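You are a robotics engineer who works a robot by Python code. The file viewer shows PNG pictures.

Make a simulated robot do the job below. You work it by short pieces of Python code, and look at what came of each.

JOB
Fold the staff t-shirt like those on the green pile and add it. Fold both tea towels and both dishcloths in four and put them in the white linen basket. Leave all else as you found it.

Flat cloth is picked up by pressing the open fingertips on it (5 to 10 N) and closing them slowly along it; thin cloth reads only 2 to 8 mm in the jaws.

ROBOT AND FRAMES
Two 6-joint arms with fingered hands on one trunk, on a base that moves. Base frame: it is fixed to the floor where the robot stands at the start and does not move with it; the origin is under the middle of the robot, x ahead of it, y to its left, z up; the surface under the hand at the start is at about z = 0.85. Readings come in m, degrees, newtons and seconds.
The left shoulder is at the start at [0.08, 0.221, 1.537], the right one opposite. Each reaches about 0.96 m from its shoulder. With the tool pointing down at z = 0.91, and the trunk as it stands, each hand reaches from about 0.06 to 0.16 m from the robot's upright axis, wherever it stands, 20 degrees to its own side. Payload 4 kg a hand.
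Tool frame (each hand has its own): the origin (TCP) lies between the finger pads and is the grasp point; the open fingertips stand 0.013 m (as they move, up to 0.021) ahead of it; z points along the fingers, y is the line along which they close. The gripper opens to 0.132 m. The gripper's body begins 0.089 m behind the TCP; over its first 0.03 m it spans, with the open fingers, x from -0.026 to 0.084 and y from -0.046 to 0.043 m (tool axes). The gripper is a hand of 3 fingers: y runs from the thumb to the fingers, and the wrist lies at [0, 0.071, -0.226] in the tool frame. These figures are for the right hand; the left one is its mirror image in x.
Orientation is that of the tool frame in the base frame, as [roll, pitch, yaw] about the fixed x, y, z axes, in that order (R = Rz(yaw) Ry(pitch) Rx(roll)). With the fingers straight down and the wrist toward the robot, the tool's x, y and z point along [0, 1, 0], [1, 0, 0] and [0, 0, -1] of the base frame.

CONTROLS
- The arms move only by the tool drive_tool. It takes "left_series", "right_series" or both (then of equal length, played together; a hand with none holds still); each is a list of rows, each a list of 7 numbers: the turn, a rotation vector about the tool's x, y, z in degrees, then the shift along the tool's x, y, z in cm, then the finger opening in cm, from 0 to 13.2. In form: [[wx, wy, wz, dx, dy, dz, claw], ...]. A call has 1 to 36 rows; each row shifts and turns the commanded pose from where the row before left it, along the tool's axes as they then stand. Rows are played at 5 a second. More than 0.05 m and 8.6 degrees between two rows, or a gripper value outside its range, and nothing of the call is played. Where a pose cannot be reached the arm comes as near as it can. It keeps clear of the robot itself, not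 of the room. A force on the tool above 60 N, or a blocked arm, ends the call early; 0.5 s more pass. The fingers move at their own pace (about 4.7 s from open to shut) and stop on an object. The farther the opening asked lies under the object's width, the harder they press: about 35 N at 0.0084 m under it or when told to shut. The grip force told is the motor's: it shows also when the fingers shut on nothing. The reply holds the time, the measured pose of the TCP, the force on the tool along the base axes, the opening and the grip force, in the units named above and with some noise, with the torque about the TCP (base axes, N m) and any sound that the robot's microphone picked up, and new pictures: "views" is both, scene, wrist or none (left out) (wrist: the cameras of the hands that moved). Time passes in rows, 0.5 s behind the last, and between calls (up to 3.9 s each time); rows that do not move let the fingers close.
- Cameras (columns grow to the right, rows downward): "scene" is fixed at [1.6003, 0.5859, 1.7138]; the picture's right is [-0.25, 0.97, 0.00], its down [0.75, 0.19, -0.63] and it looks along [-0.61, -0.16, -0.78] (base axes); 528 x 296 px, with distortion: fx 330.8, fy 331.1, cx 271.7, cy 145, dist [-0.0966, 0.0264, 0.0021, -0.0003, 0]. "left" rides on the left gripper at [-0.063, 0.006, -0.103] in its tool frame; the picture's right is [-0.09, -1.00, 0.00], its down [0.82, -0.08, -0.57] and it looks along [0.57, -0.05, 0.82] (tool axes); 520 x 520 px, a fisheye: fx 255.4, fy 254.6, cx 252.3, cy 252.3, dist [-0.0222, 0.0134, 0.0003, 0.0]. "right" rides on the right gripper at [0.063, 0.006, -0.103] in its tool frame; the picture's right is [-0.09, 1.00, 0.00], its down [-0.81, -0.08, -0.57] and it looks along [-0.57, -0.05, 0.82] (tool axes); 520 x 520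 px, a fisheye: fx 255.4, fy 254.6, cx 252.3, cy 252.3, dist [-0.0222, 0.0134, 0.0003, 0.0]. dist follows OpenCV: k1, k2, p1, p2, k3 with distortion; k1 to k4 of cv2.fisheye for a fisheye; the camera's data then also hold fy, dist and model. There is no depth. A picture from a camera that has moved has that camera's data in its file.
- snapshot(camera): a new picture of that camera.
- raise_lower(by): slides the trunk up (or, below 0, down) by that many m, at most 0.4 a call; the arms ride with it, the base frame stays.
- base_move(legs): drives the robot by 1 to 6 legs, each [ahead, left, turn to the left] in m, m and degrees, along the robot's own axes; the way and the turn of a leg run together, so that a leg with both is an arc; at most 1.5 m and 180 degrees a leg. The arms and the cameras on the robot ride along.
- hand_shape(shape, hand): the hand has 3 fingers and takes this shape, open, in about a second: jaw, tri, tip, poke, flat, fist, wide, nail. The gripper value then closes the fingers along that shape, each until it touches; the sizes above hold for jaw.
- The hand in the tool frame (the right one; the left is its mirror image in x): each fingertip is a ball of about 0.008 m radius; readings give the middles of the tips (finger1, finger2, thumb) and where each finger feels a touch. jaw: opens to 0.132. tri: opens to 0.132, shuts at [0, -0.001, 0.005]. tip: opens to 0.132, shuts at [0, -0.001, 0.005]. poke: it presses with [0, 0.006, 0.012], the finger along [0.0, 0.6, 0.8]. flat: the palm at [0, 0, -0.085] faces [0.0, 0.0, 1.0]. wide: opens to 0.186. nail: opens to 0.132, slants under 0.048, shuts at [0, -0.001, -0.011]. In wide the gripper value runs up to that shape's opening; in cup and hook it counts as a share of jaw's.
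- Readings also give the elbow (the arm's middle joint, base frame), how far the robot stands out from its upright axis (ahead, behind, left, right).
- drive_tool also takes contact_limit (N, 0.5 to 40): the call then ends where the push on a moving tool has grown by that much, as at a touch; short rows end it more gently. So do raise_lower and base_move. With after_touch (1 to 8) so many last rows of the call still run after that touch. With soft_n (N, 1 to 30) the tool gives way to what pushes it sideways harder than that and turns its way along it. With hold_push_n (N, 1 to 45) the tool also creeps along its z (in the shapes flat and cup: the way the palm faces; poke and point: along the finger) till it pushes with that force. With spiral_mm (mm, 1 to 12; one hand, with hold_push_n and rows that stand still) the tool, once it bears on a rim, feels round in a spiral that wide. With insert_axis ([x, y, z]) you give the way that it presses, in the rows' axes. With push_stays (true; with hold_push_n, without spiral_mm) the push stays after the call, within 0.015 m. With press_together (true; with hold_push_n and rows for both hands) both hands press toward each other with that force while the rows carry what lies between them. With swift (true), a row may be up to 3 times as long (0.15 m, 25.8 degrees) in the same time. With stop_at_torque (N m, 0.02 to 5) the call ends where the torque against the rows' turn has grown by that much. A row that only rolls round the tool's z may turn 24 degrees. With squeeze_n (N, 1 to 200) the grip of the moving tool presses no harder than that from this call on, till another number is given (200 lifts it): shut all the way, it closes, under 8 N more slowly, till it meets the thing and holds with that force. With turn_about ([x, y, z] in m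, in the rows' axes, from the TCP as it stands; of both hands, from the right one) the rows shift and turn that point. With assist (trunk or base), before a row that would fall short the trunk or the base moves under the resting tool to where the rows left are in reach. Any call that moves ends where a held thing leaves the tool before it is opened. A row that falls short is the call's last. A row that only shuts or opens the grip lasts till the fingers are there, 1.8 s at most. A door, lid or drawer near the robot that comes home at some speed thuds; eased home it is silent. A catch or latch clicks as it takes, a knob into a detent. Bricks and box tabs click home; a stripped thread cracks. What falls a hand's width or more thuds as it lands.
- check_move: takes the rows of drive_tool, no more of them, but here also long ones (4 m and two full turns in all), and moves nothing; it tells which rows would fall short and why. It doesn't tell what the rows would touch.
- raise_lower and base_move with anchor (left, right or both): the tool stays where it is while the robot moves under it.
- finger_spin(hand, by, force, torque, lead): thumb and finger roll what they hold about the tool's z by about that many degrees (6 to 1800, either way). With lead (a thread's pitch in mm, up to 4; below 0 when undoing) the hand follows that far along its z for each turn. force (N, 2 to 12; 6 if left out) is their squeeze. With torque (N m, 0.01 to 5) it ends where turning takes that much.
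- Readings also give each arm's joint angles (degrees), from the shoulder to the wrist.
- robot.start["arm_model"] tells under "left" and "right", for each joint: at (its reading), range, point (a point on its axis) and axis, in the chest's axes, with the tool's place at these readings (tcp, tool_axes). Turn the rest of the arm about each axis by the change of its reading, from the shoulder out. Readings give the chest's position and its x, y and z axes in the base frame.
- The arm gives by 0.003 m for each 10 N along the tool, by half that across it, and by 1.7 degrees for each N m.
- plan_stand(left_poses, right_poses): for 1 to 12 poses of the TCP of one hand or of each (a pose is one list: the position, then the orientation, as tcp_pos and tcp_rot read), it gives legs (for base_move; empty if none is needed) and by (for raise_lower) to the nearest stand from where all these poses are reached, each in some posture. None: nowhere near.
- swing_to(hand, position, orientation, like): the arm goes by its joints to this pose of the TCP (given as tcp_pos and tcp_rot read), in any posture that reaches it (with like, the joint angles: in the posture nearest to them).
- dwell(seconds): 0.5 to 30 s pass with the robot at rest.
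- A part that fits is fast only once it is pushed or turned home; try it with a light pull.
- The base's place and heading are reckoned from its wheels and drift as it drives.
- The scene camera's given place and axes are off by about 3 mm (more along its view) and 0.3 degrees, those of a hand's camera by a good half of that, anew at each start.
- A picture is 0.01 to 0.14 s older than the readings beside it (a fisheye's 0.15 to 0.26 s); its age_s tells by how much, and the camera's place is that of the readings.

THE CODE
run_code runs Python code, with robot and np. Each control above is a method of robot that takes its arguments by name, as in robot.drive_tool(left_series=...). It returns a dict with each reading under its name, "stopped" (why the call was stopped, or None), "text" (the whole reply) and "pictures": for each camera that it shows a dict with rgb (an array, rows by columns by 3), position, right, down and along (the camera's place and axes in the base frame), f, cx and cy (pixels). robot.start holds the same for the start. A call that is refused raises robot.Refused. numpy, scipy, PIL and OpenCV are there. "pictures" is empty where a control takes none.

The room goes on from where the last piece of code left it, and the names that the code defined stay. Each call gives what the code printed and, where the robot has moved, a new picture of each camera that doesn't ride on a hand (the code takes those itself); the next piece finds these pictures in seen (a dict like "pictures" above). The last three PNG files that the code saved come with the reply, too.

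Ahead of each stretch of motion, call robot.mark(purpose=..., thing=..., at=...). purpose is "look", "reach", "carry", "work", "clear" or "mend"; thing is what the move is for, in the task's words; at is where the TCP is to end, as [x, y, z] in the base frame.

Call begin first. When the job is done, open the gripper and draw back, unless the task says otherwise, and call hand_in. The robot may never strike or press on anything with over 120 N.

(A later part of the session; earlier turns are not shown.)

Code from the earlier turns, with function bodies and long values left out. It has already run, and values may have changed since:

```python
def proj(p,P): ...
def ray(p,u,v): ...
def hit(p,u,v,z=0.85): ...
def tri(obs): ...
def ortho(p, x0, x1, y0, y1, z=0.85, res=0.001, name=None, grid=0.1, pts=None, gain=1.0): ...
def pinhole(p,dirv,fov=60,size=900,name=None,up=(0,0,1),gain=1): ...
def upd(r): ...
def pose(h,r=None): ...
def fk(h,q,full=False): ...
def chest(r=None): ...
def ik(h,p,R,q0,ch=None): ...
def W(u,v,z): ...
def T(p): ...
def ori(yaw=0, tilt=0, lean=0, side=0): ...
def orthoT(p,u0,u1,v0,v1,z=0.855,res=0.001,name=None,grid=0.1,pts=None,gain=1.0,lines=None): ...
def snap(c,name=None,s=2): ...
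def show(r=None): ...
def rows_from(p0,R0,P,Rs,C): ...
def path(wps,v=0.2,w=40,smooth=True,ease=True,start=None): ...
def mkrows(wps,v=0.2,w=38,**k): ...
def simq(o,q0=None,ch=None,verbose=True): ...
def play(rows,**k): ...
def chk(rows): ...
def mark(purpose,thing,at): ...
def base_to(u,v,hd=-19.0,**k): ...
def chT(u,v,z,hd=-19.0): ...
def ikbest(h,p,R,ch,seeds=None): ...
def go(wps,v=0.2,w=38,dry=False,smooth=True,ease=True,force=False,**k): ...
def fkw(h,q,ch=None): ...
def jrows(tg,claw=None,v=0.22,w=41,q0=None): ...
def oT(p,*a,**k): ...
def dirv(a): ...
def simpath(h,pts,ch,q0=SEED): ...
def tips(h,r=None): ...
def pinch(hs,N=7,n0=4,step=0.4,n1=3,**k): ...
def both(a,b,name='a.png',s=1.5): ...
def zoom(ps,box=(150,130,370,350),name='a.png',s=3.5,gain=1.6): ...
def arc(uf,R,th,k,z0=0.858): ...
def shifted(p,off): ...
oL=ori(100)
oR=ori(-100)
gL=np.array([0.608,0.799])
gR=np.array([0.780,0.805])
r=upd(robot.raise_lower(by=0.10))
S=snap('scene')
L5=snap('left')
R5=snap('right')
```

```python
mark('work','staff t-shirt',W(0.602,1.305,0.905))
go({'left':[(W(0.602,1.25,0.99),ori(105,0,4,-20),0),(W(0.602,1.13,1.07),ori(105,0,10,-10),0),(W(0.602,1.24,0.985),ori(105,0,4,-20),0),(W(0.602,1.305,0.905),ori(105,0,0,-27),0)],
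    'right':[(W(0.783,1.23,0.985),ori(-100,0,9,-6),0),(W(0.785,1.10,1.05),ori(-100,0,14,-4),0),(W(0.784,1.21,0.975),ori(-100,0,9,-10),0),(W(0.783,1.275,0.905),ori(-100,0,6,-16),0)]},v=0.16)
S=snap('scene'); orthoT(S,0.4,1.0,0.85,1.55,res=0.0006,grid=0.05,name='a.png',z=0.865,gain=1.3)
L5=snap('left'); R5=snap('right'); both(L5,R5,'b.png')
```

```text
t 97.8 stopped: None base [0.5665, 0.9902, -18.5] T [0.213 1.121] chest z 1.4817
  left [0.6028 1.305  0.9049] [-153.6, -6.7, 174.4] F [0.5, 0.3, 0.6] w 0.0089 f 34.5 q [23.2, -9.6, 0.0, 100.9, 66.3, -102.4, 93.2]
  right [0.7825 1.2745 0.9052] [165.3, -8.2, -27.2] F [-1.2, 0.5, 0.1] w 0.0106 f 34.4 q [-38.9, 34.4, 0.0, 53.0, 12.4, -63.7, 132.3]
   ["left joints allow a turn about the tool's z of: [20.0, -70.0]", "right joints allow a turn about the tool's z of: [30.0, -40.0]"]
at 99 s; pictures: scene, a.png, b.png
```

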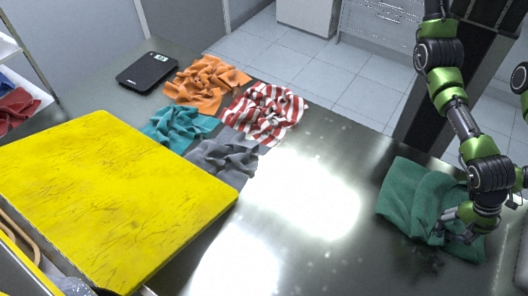

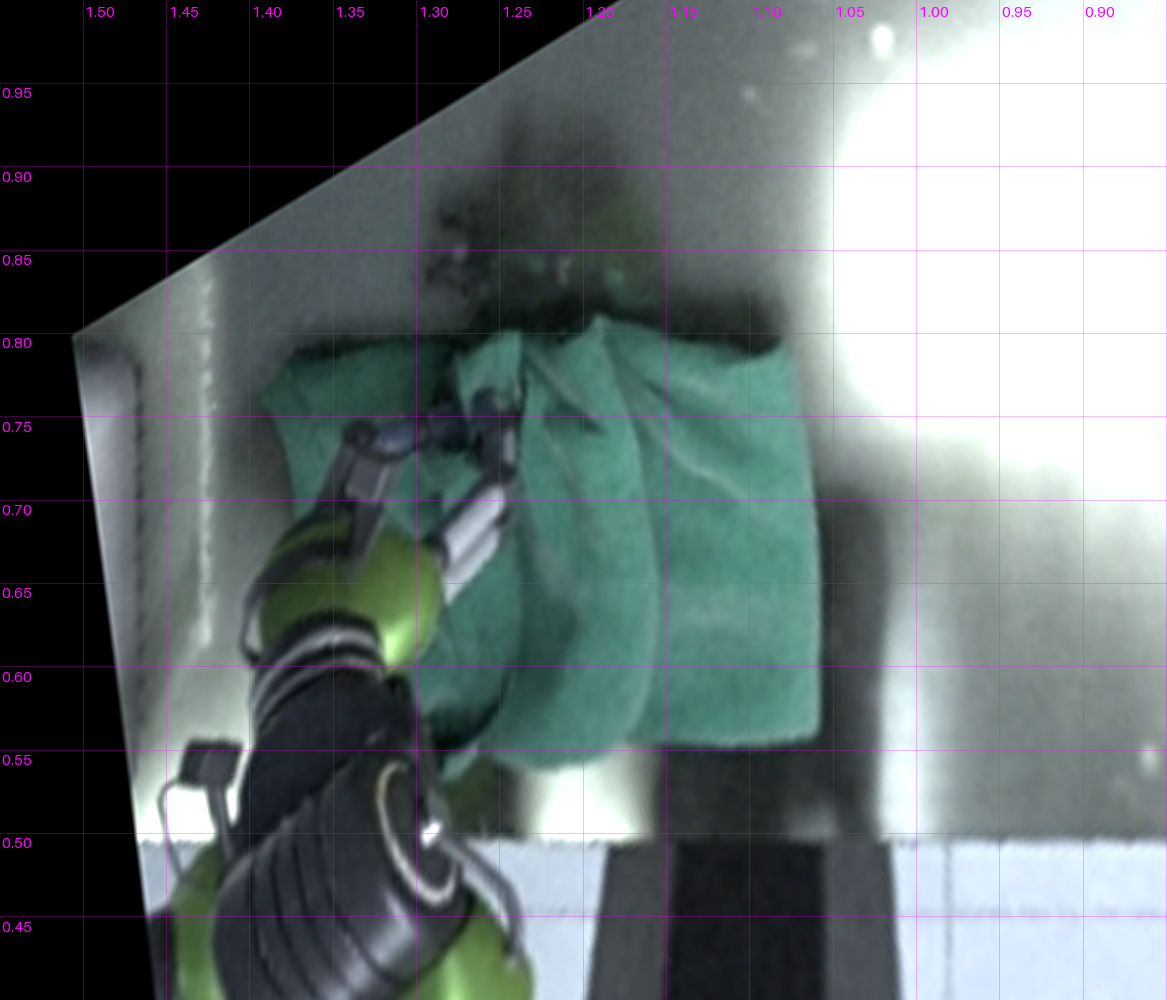

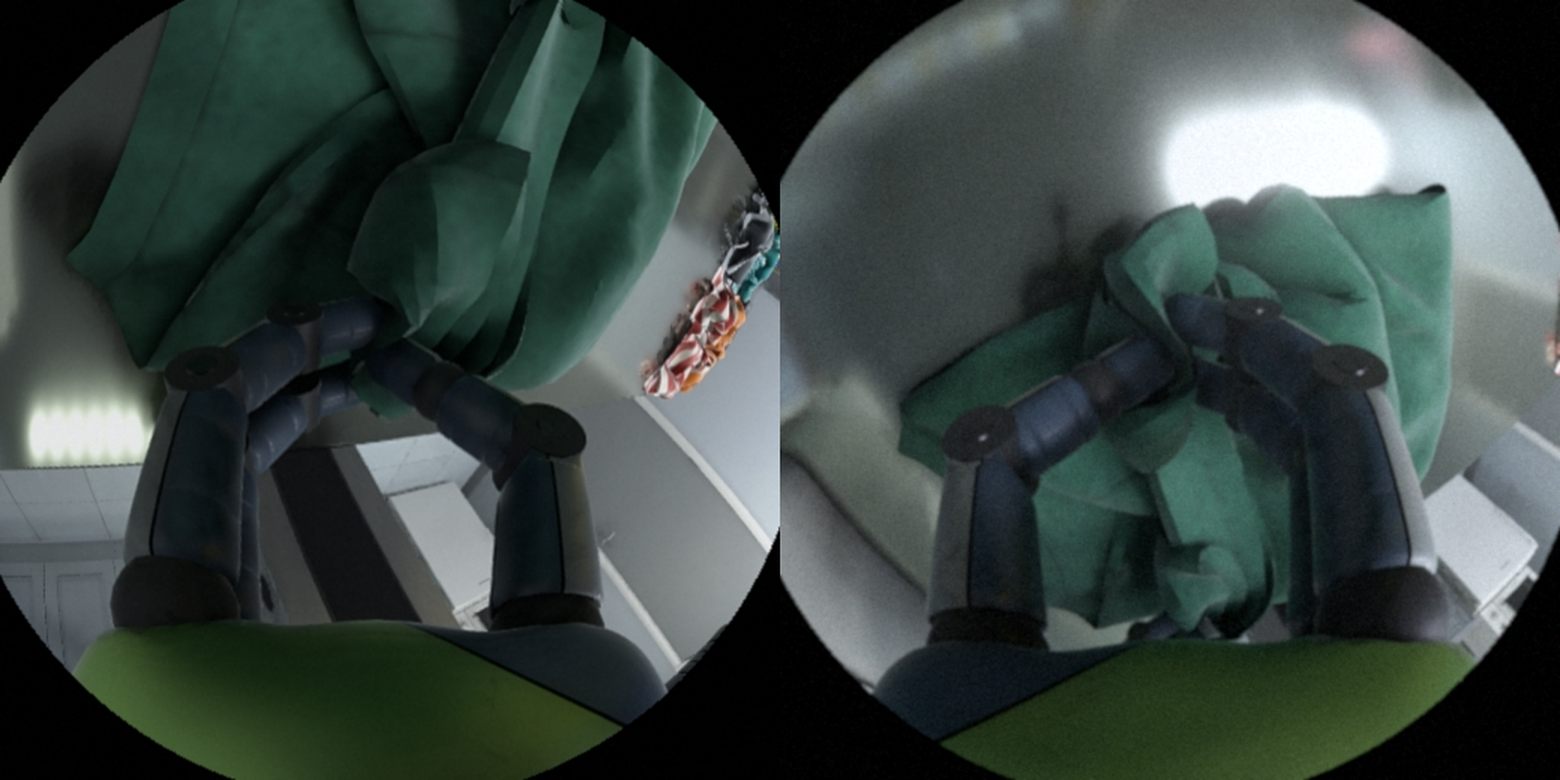

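```python
wp={'left':[(W(0.602,1.22,1.015),ori(105,0,4,-18),0),(W(0.602,1.10,1.125),ori(105,0,9,-10),0),(W(0.602,1.02,1.135),ori(105,0,10,-4),0)],
    'right':[(W(0.784,1.20,1.005),ori(-100,0,9,-8),0),(W(0.785,1.10,1.11),ori(-100,0,14,-4),0),(W(0.786,1.02,1.12),ori(-100,0,16,0),0)]}
go(wp,v=0.16,dry=True)
```

```text
left n 13 worst 0.0 qend [-43.   9.   0. 130.  17. -94. 153.] min [ -43.  -14.    0.  104.   17. -101.   96.] max [ 21.   9.   0. 138.  66. -91. 153.]
right n 13 worst 0.0 qend [  -6.   17.    0.  115.   37. -100.  118.] min [ -38.   17.    0.   57.   13. -100.  118.] max [ -6.  33.   0. 115.  37. -66. 131.]
every row is in reach
left fingertips at the last pose, as now bent (base frame): [[0.914, 0.773, 1.133], [0.89, 0.774, 1.13], [0.901, 0.762, 1.135]]
right fingertips at the last pose, as now bent (base frame): [[1.081, 0.696, 1.12], [1.061, 0.706, 1.113], [1.077, 0.713, 1.121]]
at 99 s; pictures: scene
```

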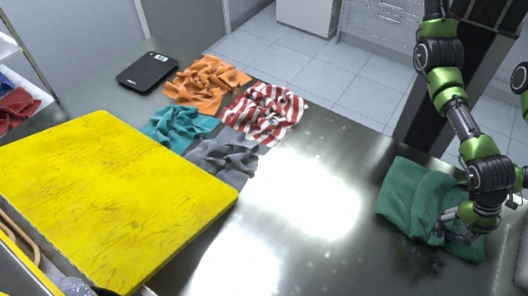

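```python
mark('mend','staff t-shirt',W(0.602,1.02,1.135))
go(wp,v=0.16)
S=snap('scene'); orthoT(S,0.4,1.0,0.85,1.55,res=0.0006,grid=0.05,name='a.png',z=0.865,gain=1.3)
L5=snap('left'); R5=snap('right'); both(L5,R5,'b.png')
```

```text
t 102.2 stopped: None base [0.5665, 0.9902, -18.5] T [0.213 1.121] chest z 1.4817
  left [0.603  1.0185 1.1347] [-173.4, 8.3, 176.9] F [1.1, 1.2, -0.3] w 0.0089 f 35.6 q [-43.7, 8.7, 0.0, 130.1, 16.5, -93.7, 153.6]
  right [0.7849 1.0193 1.1199] [-177.1, -15.8, -29.5] F [-0.7, 1.3, -0.7] w 0.0106 f 34.9 q [-6.6, 16.0, 0.0, 116.4, 36.8, -100.6, 118.7]
   ["left joints allow a turn about the tool's z of: [40.0, -20.0]", "right joints allow a turn about the tool's z of: [10.0, -20.0]"]
at 103 s; pictures: scene, a.png, b.png
```

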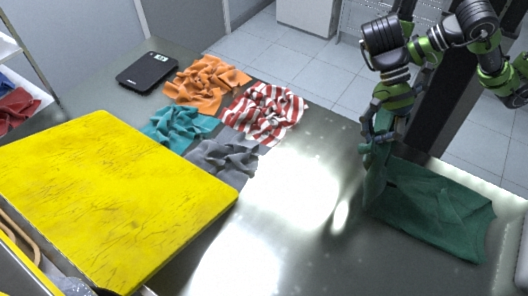

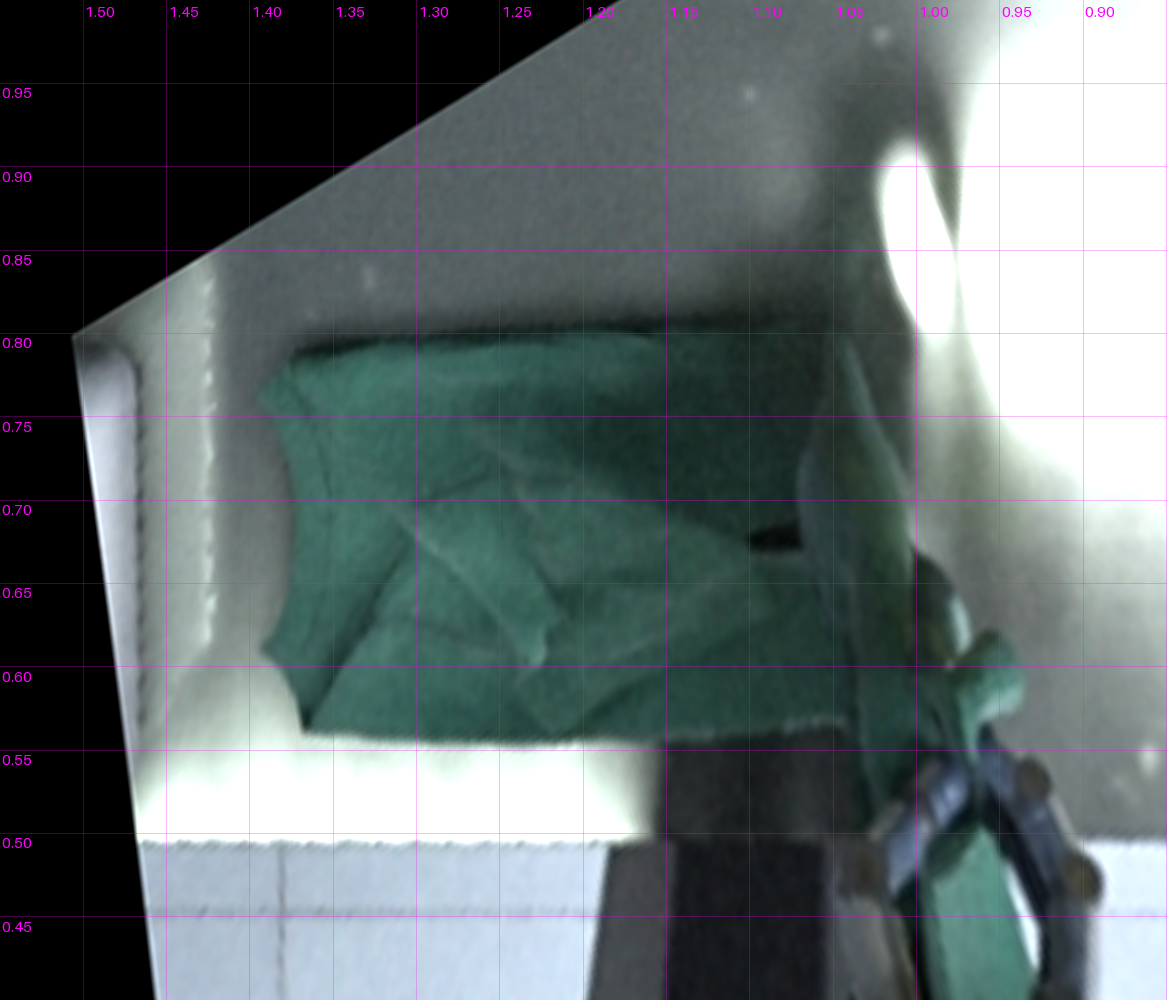

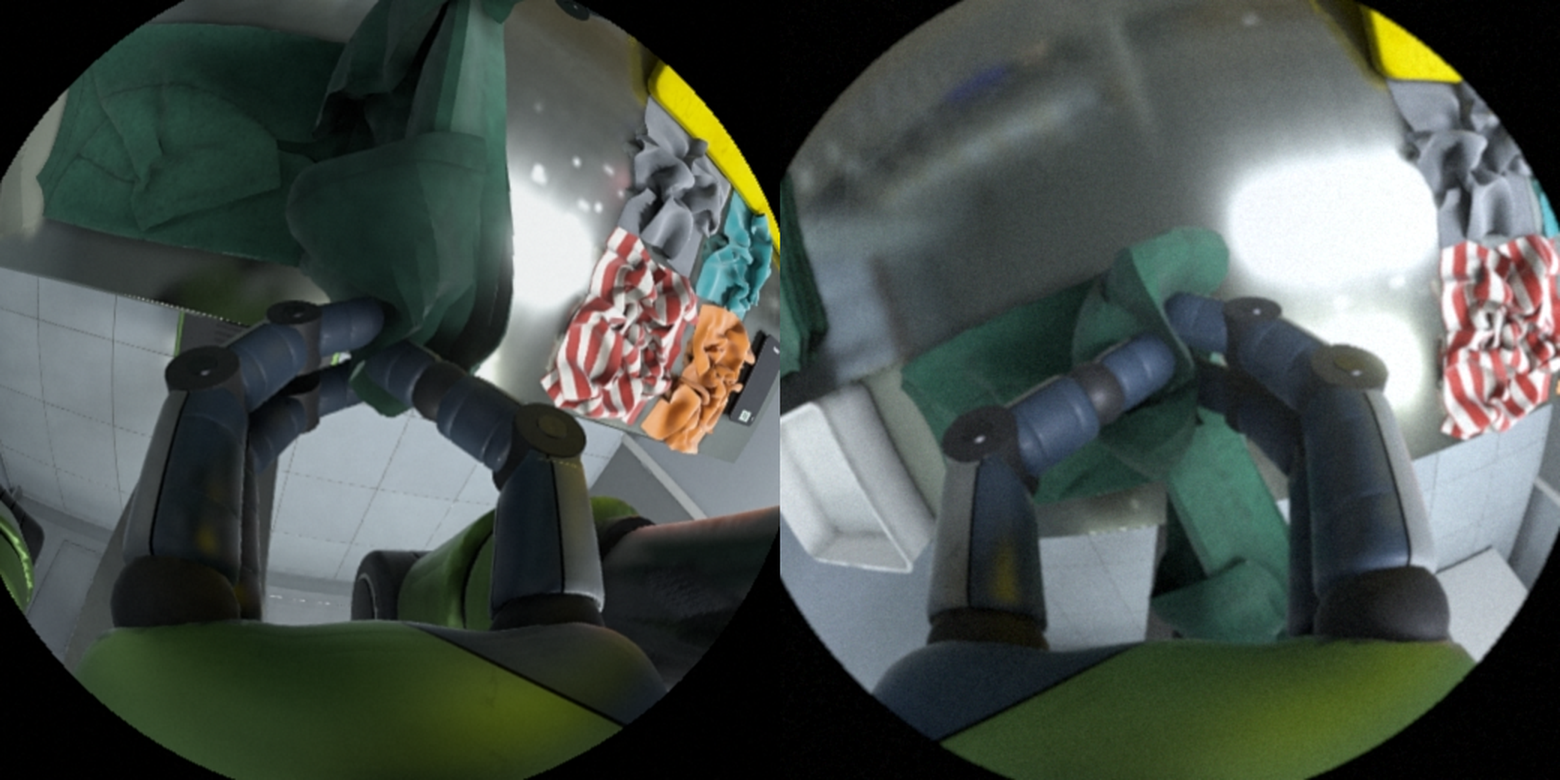

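```python
mark('work','staff t-shirt',W(0.602,1.295,0.905))
go({'left':[(W(0.601,1.09,1.078),ori(105,0,7,-12),0),(W(0.600,1.18,0.998),ori(105,0,4,-20),0),(W(0.600,1.255,0.93),ori(105,0,0,-27),0),(W(0.600,1.298,0.905),ori(105,0,0,-30),0)],
    'right':[(W(0.786,1.085,1.065),ori(-100,0,14,-5),0),(W(0.786,1.17,0.99),ori(-100,0,10,-12),0),(W(0.786,1.242,0.928),ori(-100,0,7,-18),0),(W(0.786,1.285,0.905),ori(-100,0,6,-19),0)]},v=0.13)
S=snap('scene'); orthoT(S,0.4,1.0,0.85,1.55,res=0.0006,grid=0.05,name='a.png',z=0.865,gain=1.3)
L5=snap('left'); R5=snap('right'); both(L5,R5,'b.png')
```

```text
t 106.8 stopped: None base [0.5665, 0.9902, -18.6] T [0.213 1.121] chest z 1.4817
  left [0.6001 1.3002 0.9071] [-151.2, -7.1, 174.2] F [0.9, 0.7, 0.5] w 0.0089 f 34.7 q [23.9, -9.9, 0.0, 100.3, 68.5, -102.8, 92.9]
  right [0.7864 1.2849 0.905 ] [162.2, -9.1, -26.4] F [-1.3, 1.1, 0.7] w 0.0103 f 34.7 q [-40.4, 38.5, 0.0, 45.7, 9.3, -61.9, 133.5]
   ["left joints allow a turn about the tool's z of: [20.0, -80.0]", "right joints allow a turn about the tool's z of: [30.0, -30.0]"]
at 108 s; pictures: scene, a.png, b.png
```

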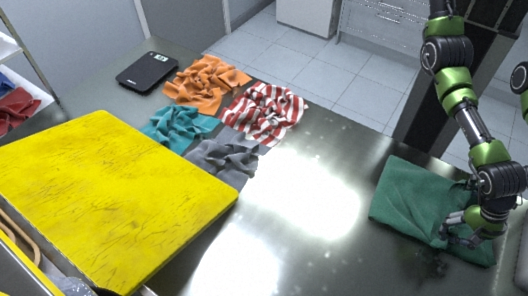

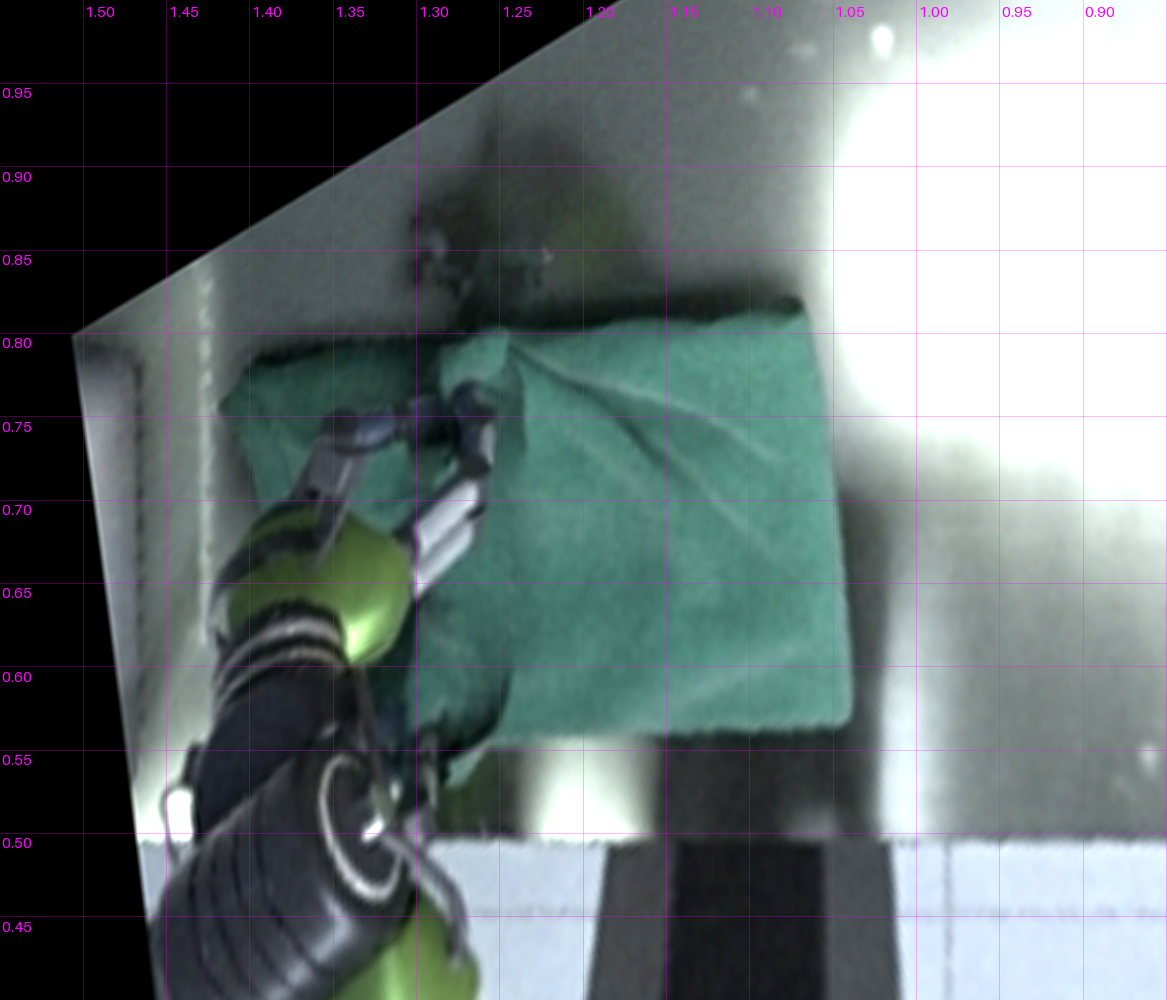

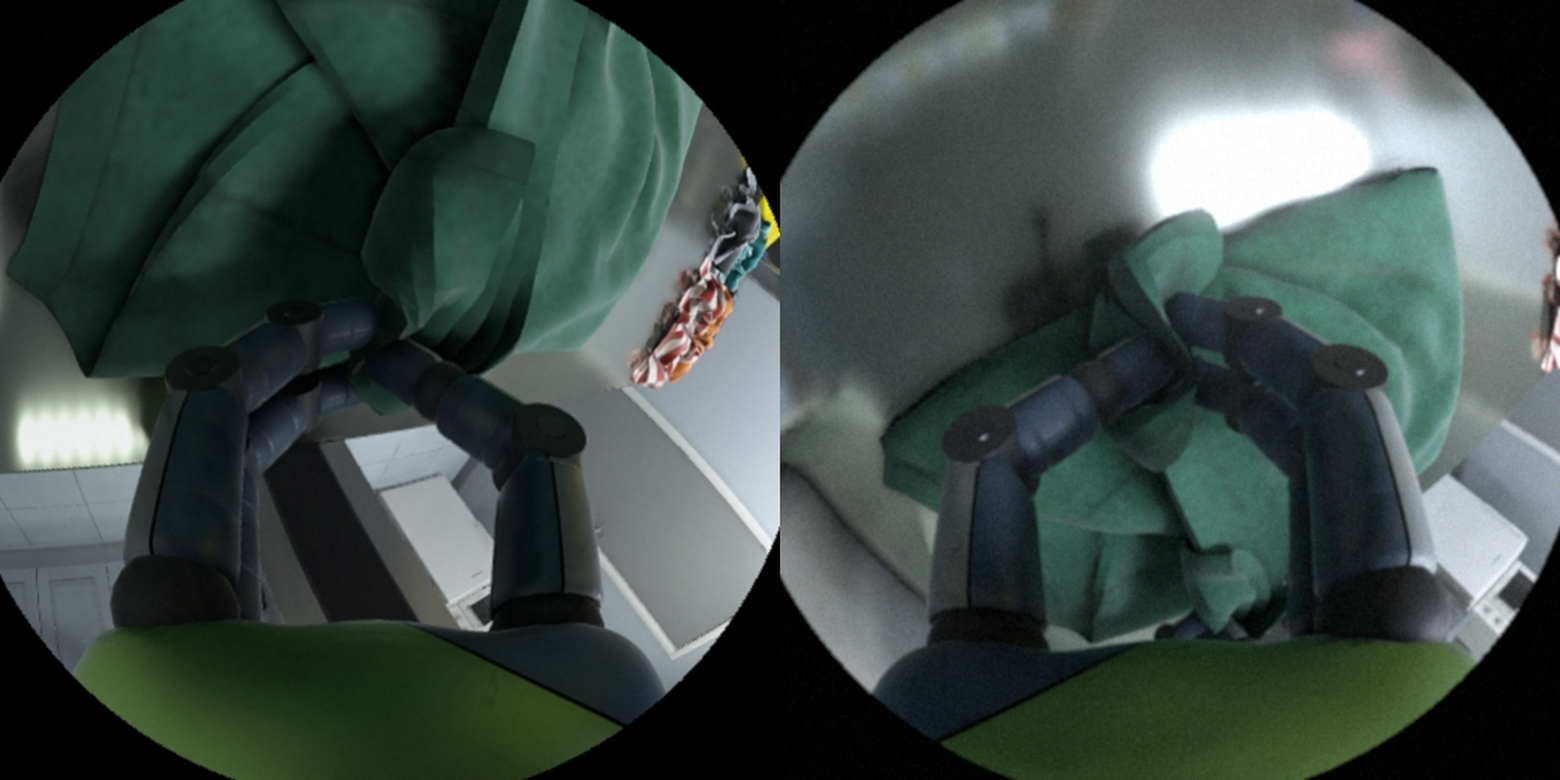

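```python
mark('work','staff t-shirt',W(0.60,1.40,0.895))
go({'left':[(W(0.600,1.302,0.905),ori(105,0,0,-22),2.0),(W(0.600,1.305,0.905),ori(105,0,0,-12),4.5)],
    'right':[(W(0.784,1.287,0.905),ori(-100,0,6,-13),2.0),(W(0.782,1.290,0.905),ori(-100,0,4,-6),4.5)]},v=0.05,w=14)
S=snap('scene'); orthoT(S,0.4,1.0,0.85,1.55,res=0.0006,grid=0.05,name='a.png',z=0.865,gain=1.3)
L5=snap('left'); R5=snap('right'); both(L5,R5,'b.png')
```

```text
t 111.0 stopped: None base [0.5665, 0.9902, -18.5] T [0.213 1.121] chest z 1.4817
  left [0.5998 1.3041 0.9054] [-168.4, -3.0, 175.8] F [0.4, 0.6, 1.1] w 0.0449 f 0.1 q [14.4, -12.8, 0.0, 110.0, 52.1, -96.2, 98.0]
  right [0.7826 1.2907 0.9054] [174.5, -5.1, -28.4] F [-0.7, 0.6, 0.4] w 0.0449 f 0.0 q [-36.7, 32.7, 0.0, 55.4, 22.8, -60.7, 128.4]
   ["left joints allow a turn about the tool's z of: [30.0, -70.0]", "right joints allow a turn about the tool's z of: [30.0, -50.0]"]
at 111 s; pictures: scene, a.png, b.png
```

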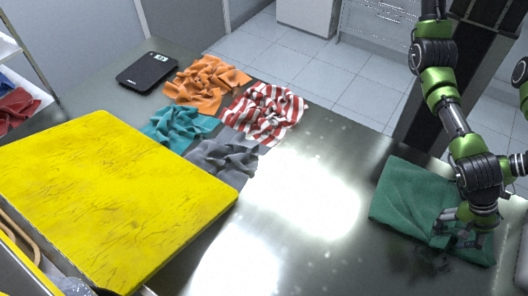

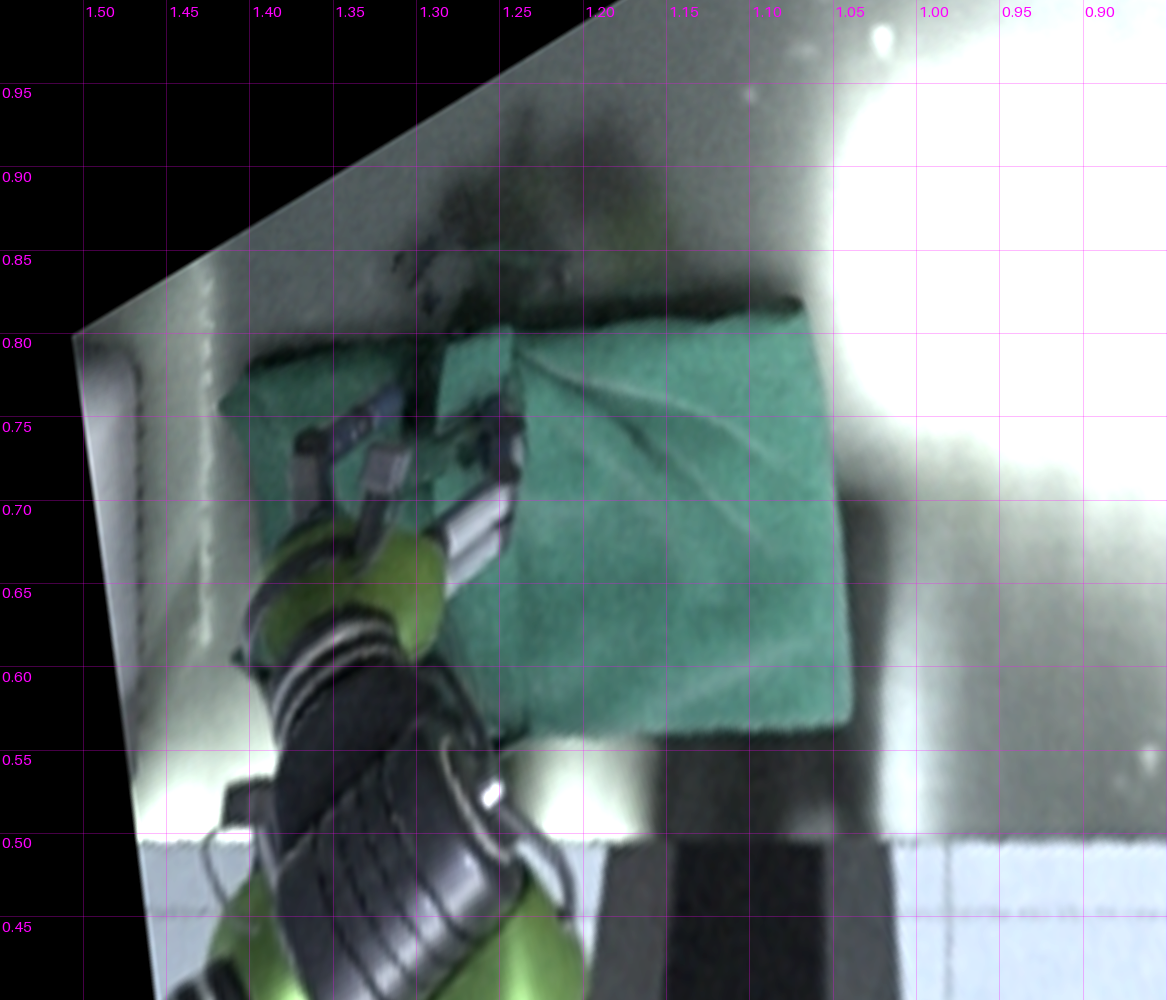

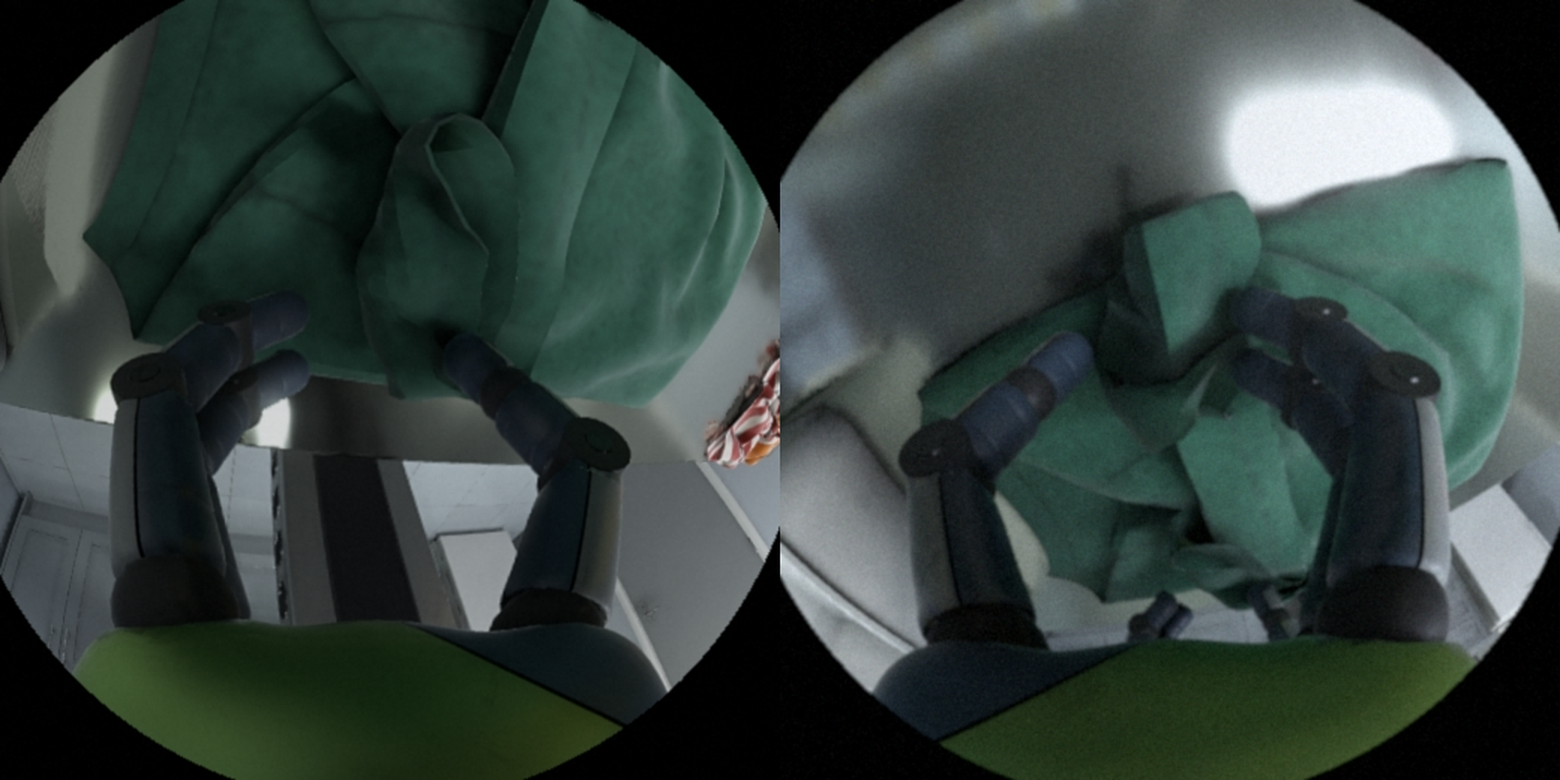

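```python
def tipway(u,vt,zt,wd,beta,yaw,lean=0):
    # TCP pose so that the trailing (-v side) tip centre is at (u,vt,zt)
    a=wd/200+0.0085; b=np.radians(beta)
    return (W(u,vt+a*np.cos(b)-0.004*np.sin(b),zt+a*np.sin(b)+0.004*np.cos(b)),ori(yaw,0,lean,beta),wd)
wp={'left':[tipway(0.600,1.232,0.905,7.5,4,98),tipway(0.600,1.222,0.884,8,14,95),tipway(0.600,1.28,0.885,6,15,95),tipway(0.598,1.33,0.884,4,15,95),tipway(0.596,1.385,0.878,2.5,15,95)],
    'right':[tipway(0.783,1.230,0.905,7.5,6,-97,3),tipway(0.783,1.220,0.882,8,14,-95,0),tipway(0.782,1.28,0.883,6,15,-95),tipway(0.780,1.33,0.882,4,15,-95),tipway(0.778,1.385,0.877,2.5,15,-95)]}
mark('work','staff t-shirt',wp['left'][-1][0])
go(wp,v=[0.025,0.04,0.06,0.06,0.06],w=16)
S=snap('scene'); orthoT(S,0.4,1.0,0.85,1.55,res=0.0006,grid=0.05,name='a.png',z=0.865,gain=1.3)
L5=snap('left'); R5=snap('right'); both(L5,R5,'b.png')
```

```text
left n 22 worst 0.0 qend [  13.  -11.    0.  110.   25. -101.   86.] min [ -11.  -12.    0.  110.   24. -101.   86.] max [ 13. -11.   0. 114.  51. -92. 109.]
right n 22 worst 0.0062 qend [-38.  51.   0.  12.  67. -41.  89.] min [-38.  27.   0.  12.  25. -63.  89.] max [-26.  51.   0.  62.  67. -41. 127.]
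right hand would fall short: row 22 (row 22: the arm is stretched; short by 0.007 m and 0.0 degrees; the last pose is in reach with the trunk moved by -0.15 m; with assist the robot looks for a place from which the rows are in reach)
left fingertips at the last pose, as now bent (base frame): [[1.04, 1.16, 0.89], [1.017, 1.166, 0.889], [1.014, 1.105, 0.875]]
right fingertips at the last pose, as now bent (base frame): [[1.192, 1.044, 0.874], [1.17, 1.054, 0.874], [1.206, 1.104, 0.891]]
Traceback (most recent call last):
  File "code45", line 9, in <module>
    go(wp,v=[0.025,0.04,0.06,0.06,0.06],w=16)
    ~~^^^^^^^^^^^^^^^^^^^^^^^^^^^^^^^^^^^^^^^
  File "code7", line 8, in go
    if not dry: raise Exception('not played: would fall short')
                ^^^^^^^^^^^^^^^^^^^^^^^^^^^^^^^^^^^^^^^^^^^^^^^
Exception: not played: would fall short
at 111 s; pictures: scene
```

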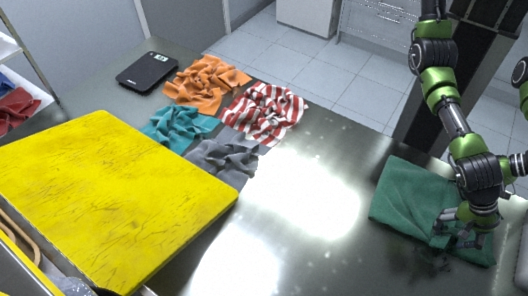

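```python
wp['right'][-2]=tipway(0.780,1.33,0.882,4,19,-95,2); wp['right'][-1]=tipway(0.778,1.383,0.877,2.5,24,-95,5)
go(wp,v=[0.025,0.04,0.06,0.06,0.06],w=16)
S=snap('scene'); orthoT(S,0.4,1.0,0.85,1.55,res=0.0006,grid=0.05,name='a.png',z=0.865,gain=1.3)
L5=snap('left'); R5=snap('right'); both(L5,R5,'b.png')
```

```text
t 116.2 stopped: None base [0.5665, 0.9902, -18.5] T [0.213 1.121] chest z 1.4817
  left [0.5964 1.4044 0.8871] [165.3, 1.1, 165.7] F [-0.2, 0.6, 0.6] w 0.0242 f 0.0 q [13.5, -11.3, 0.0, 110.6, 25.7, -101.2, 85.4]
  right [0.7788 1.4009 0.8894] [-155.6, -2.1, -26.1] F [-0.5, -0.9, -0.6] w 0.0166 f 3.1 q [-36.7, 37.8, 0.0, 34.1, 71.6, -42.2, 88.4]
   ["left joints allow a turn about the tool's z of: [20.0, -80.0]", "right joints allow a turn about the tool's z of: [30.0, -10.0]"]
at 118 s; pictures: scene, a.png, b.png
```

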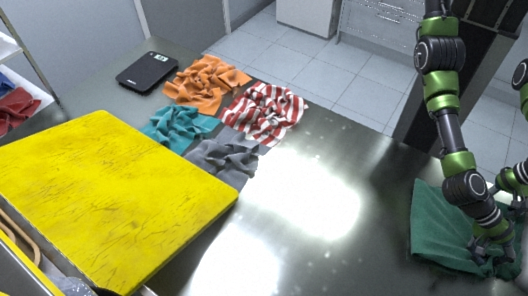

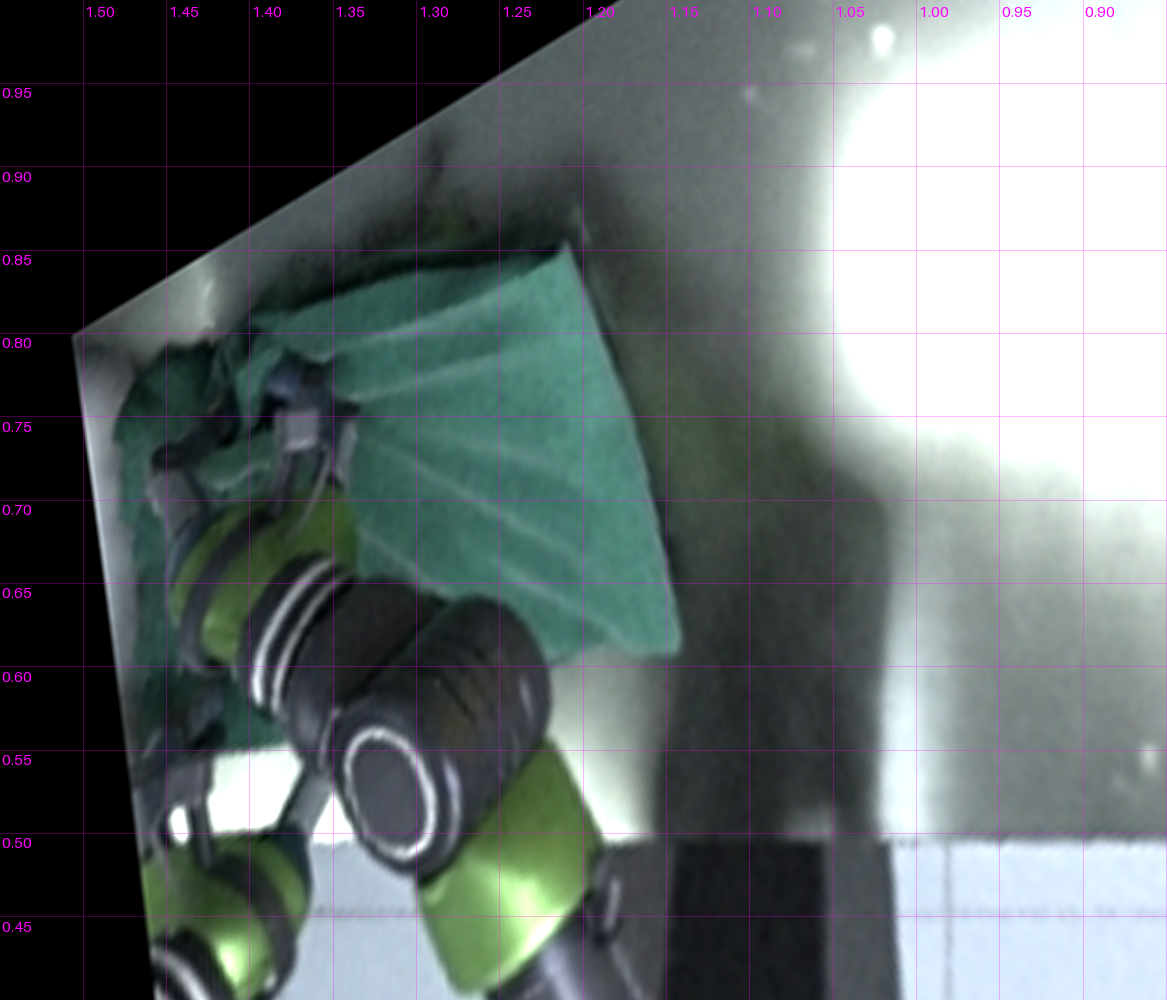

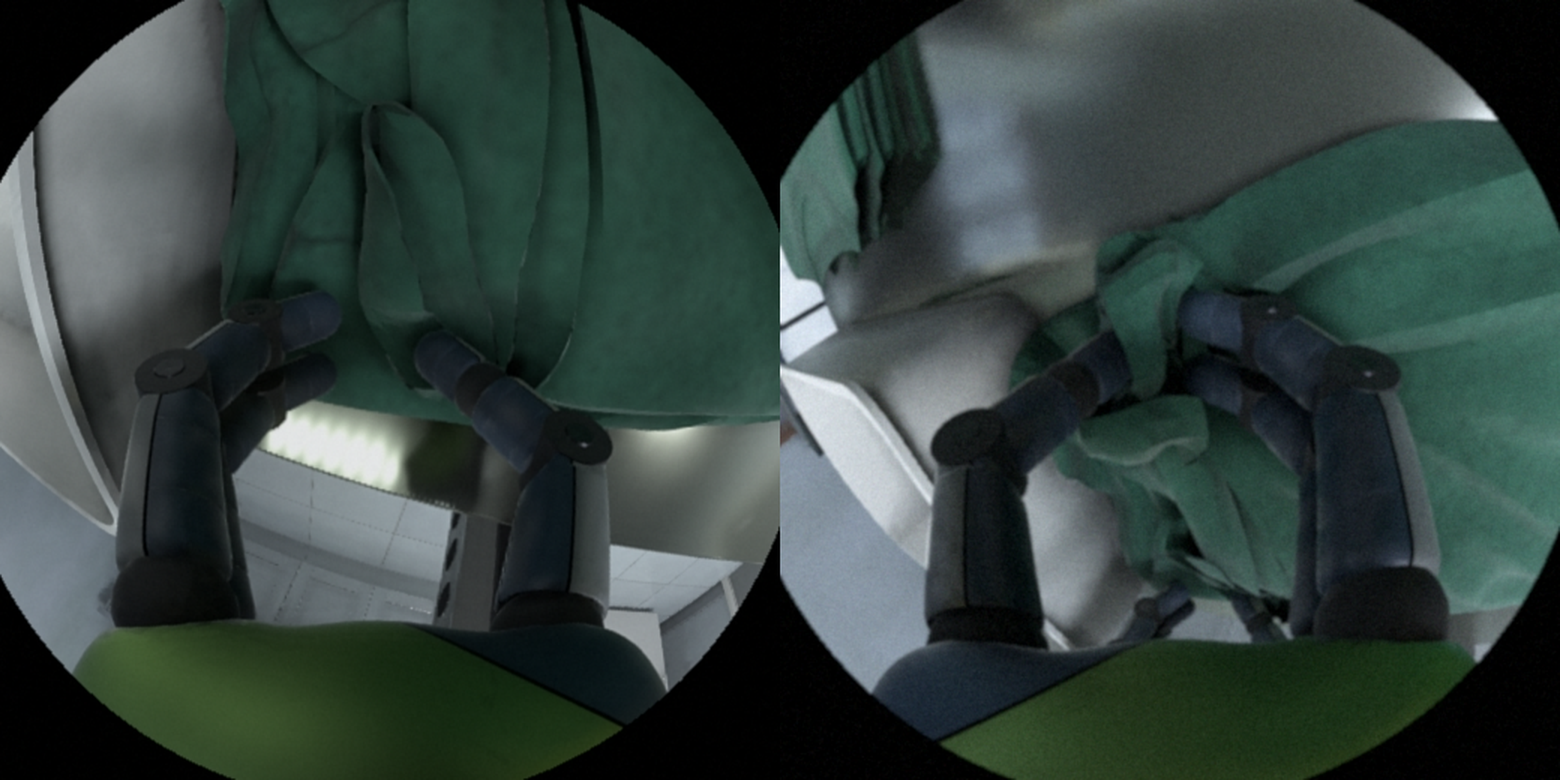

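```python
mark('mend','staff t-shirt',W(0.72,1.27,0.99))
go({'left':[(W(0.596,1.402,0.892),ori(95,0,0,13),3.5),(W(0.596,1.395,0.94),ori(100,0,0,8),4),(W(0.575,1.39,1.00),ori(125,0,0,0),4)],
    'right':[(W(0.778,1.398,0.896),ori(-95,0,5,21),4.0),(W(0.776,1.385,0.945),ori(-95,0,5,14),5.5),(W(0.75,1.29,0.99),ori(-75,0,3,3),9)]},v=[0.012,0.08,0.12],w=30)
S=snap('scene'); orthoT(S,0.4,1.0,0.85,1.55,res=0.0006,grid=0.05,name='a.png',z=0.865,gain=1.3)
L5=snap('left'); R5=snap('right'); both(L5,R5,'b.png')
orthoT(R5,0.45,1.0,1.0,1.6,res=0.0006,grid=0.05,name='c.png',z=0.87,gain=1.5);
```

```text
t 120.9 stopped: None base [0.5665, 0.9902, -18.5] T [0.213 1.121] chest z 1.4817
  left [0.5746 1.3897 0.9995] [179.8, 0.1, -164.0] F [0.6, 0.4, -0.1] w 0.0386 f 0.0 q [23.2, -15.1, 0.0, 131.2, 40.0, -102.7, 115.4]
  right [0.7492 1.2895 0.99  ] [-177.9, -4.0, -4.1] F [-0.4, 0.9, -1.1] w 0.09 f 0.0 q [-33.6, 28.5, 0.0, 75.0, 38.3, -85.0, 110.3]
   ["left joints allow a turn about the tool's z of: [20.0, -50.0]", "right joints allow a turn about the tool's z of: [50.0, -60.0]"]
at 121 s; pictures: scene, a.png, b.png, c.png
```

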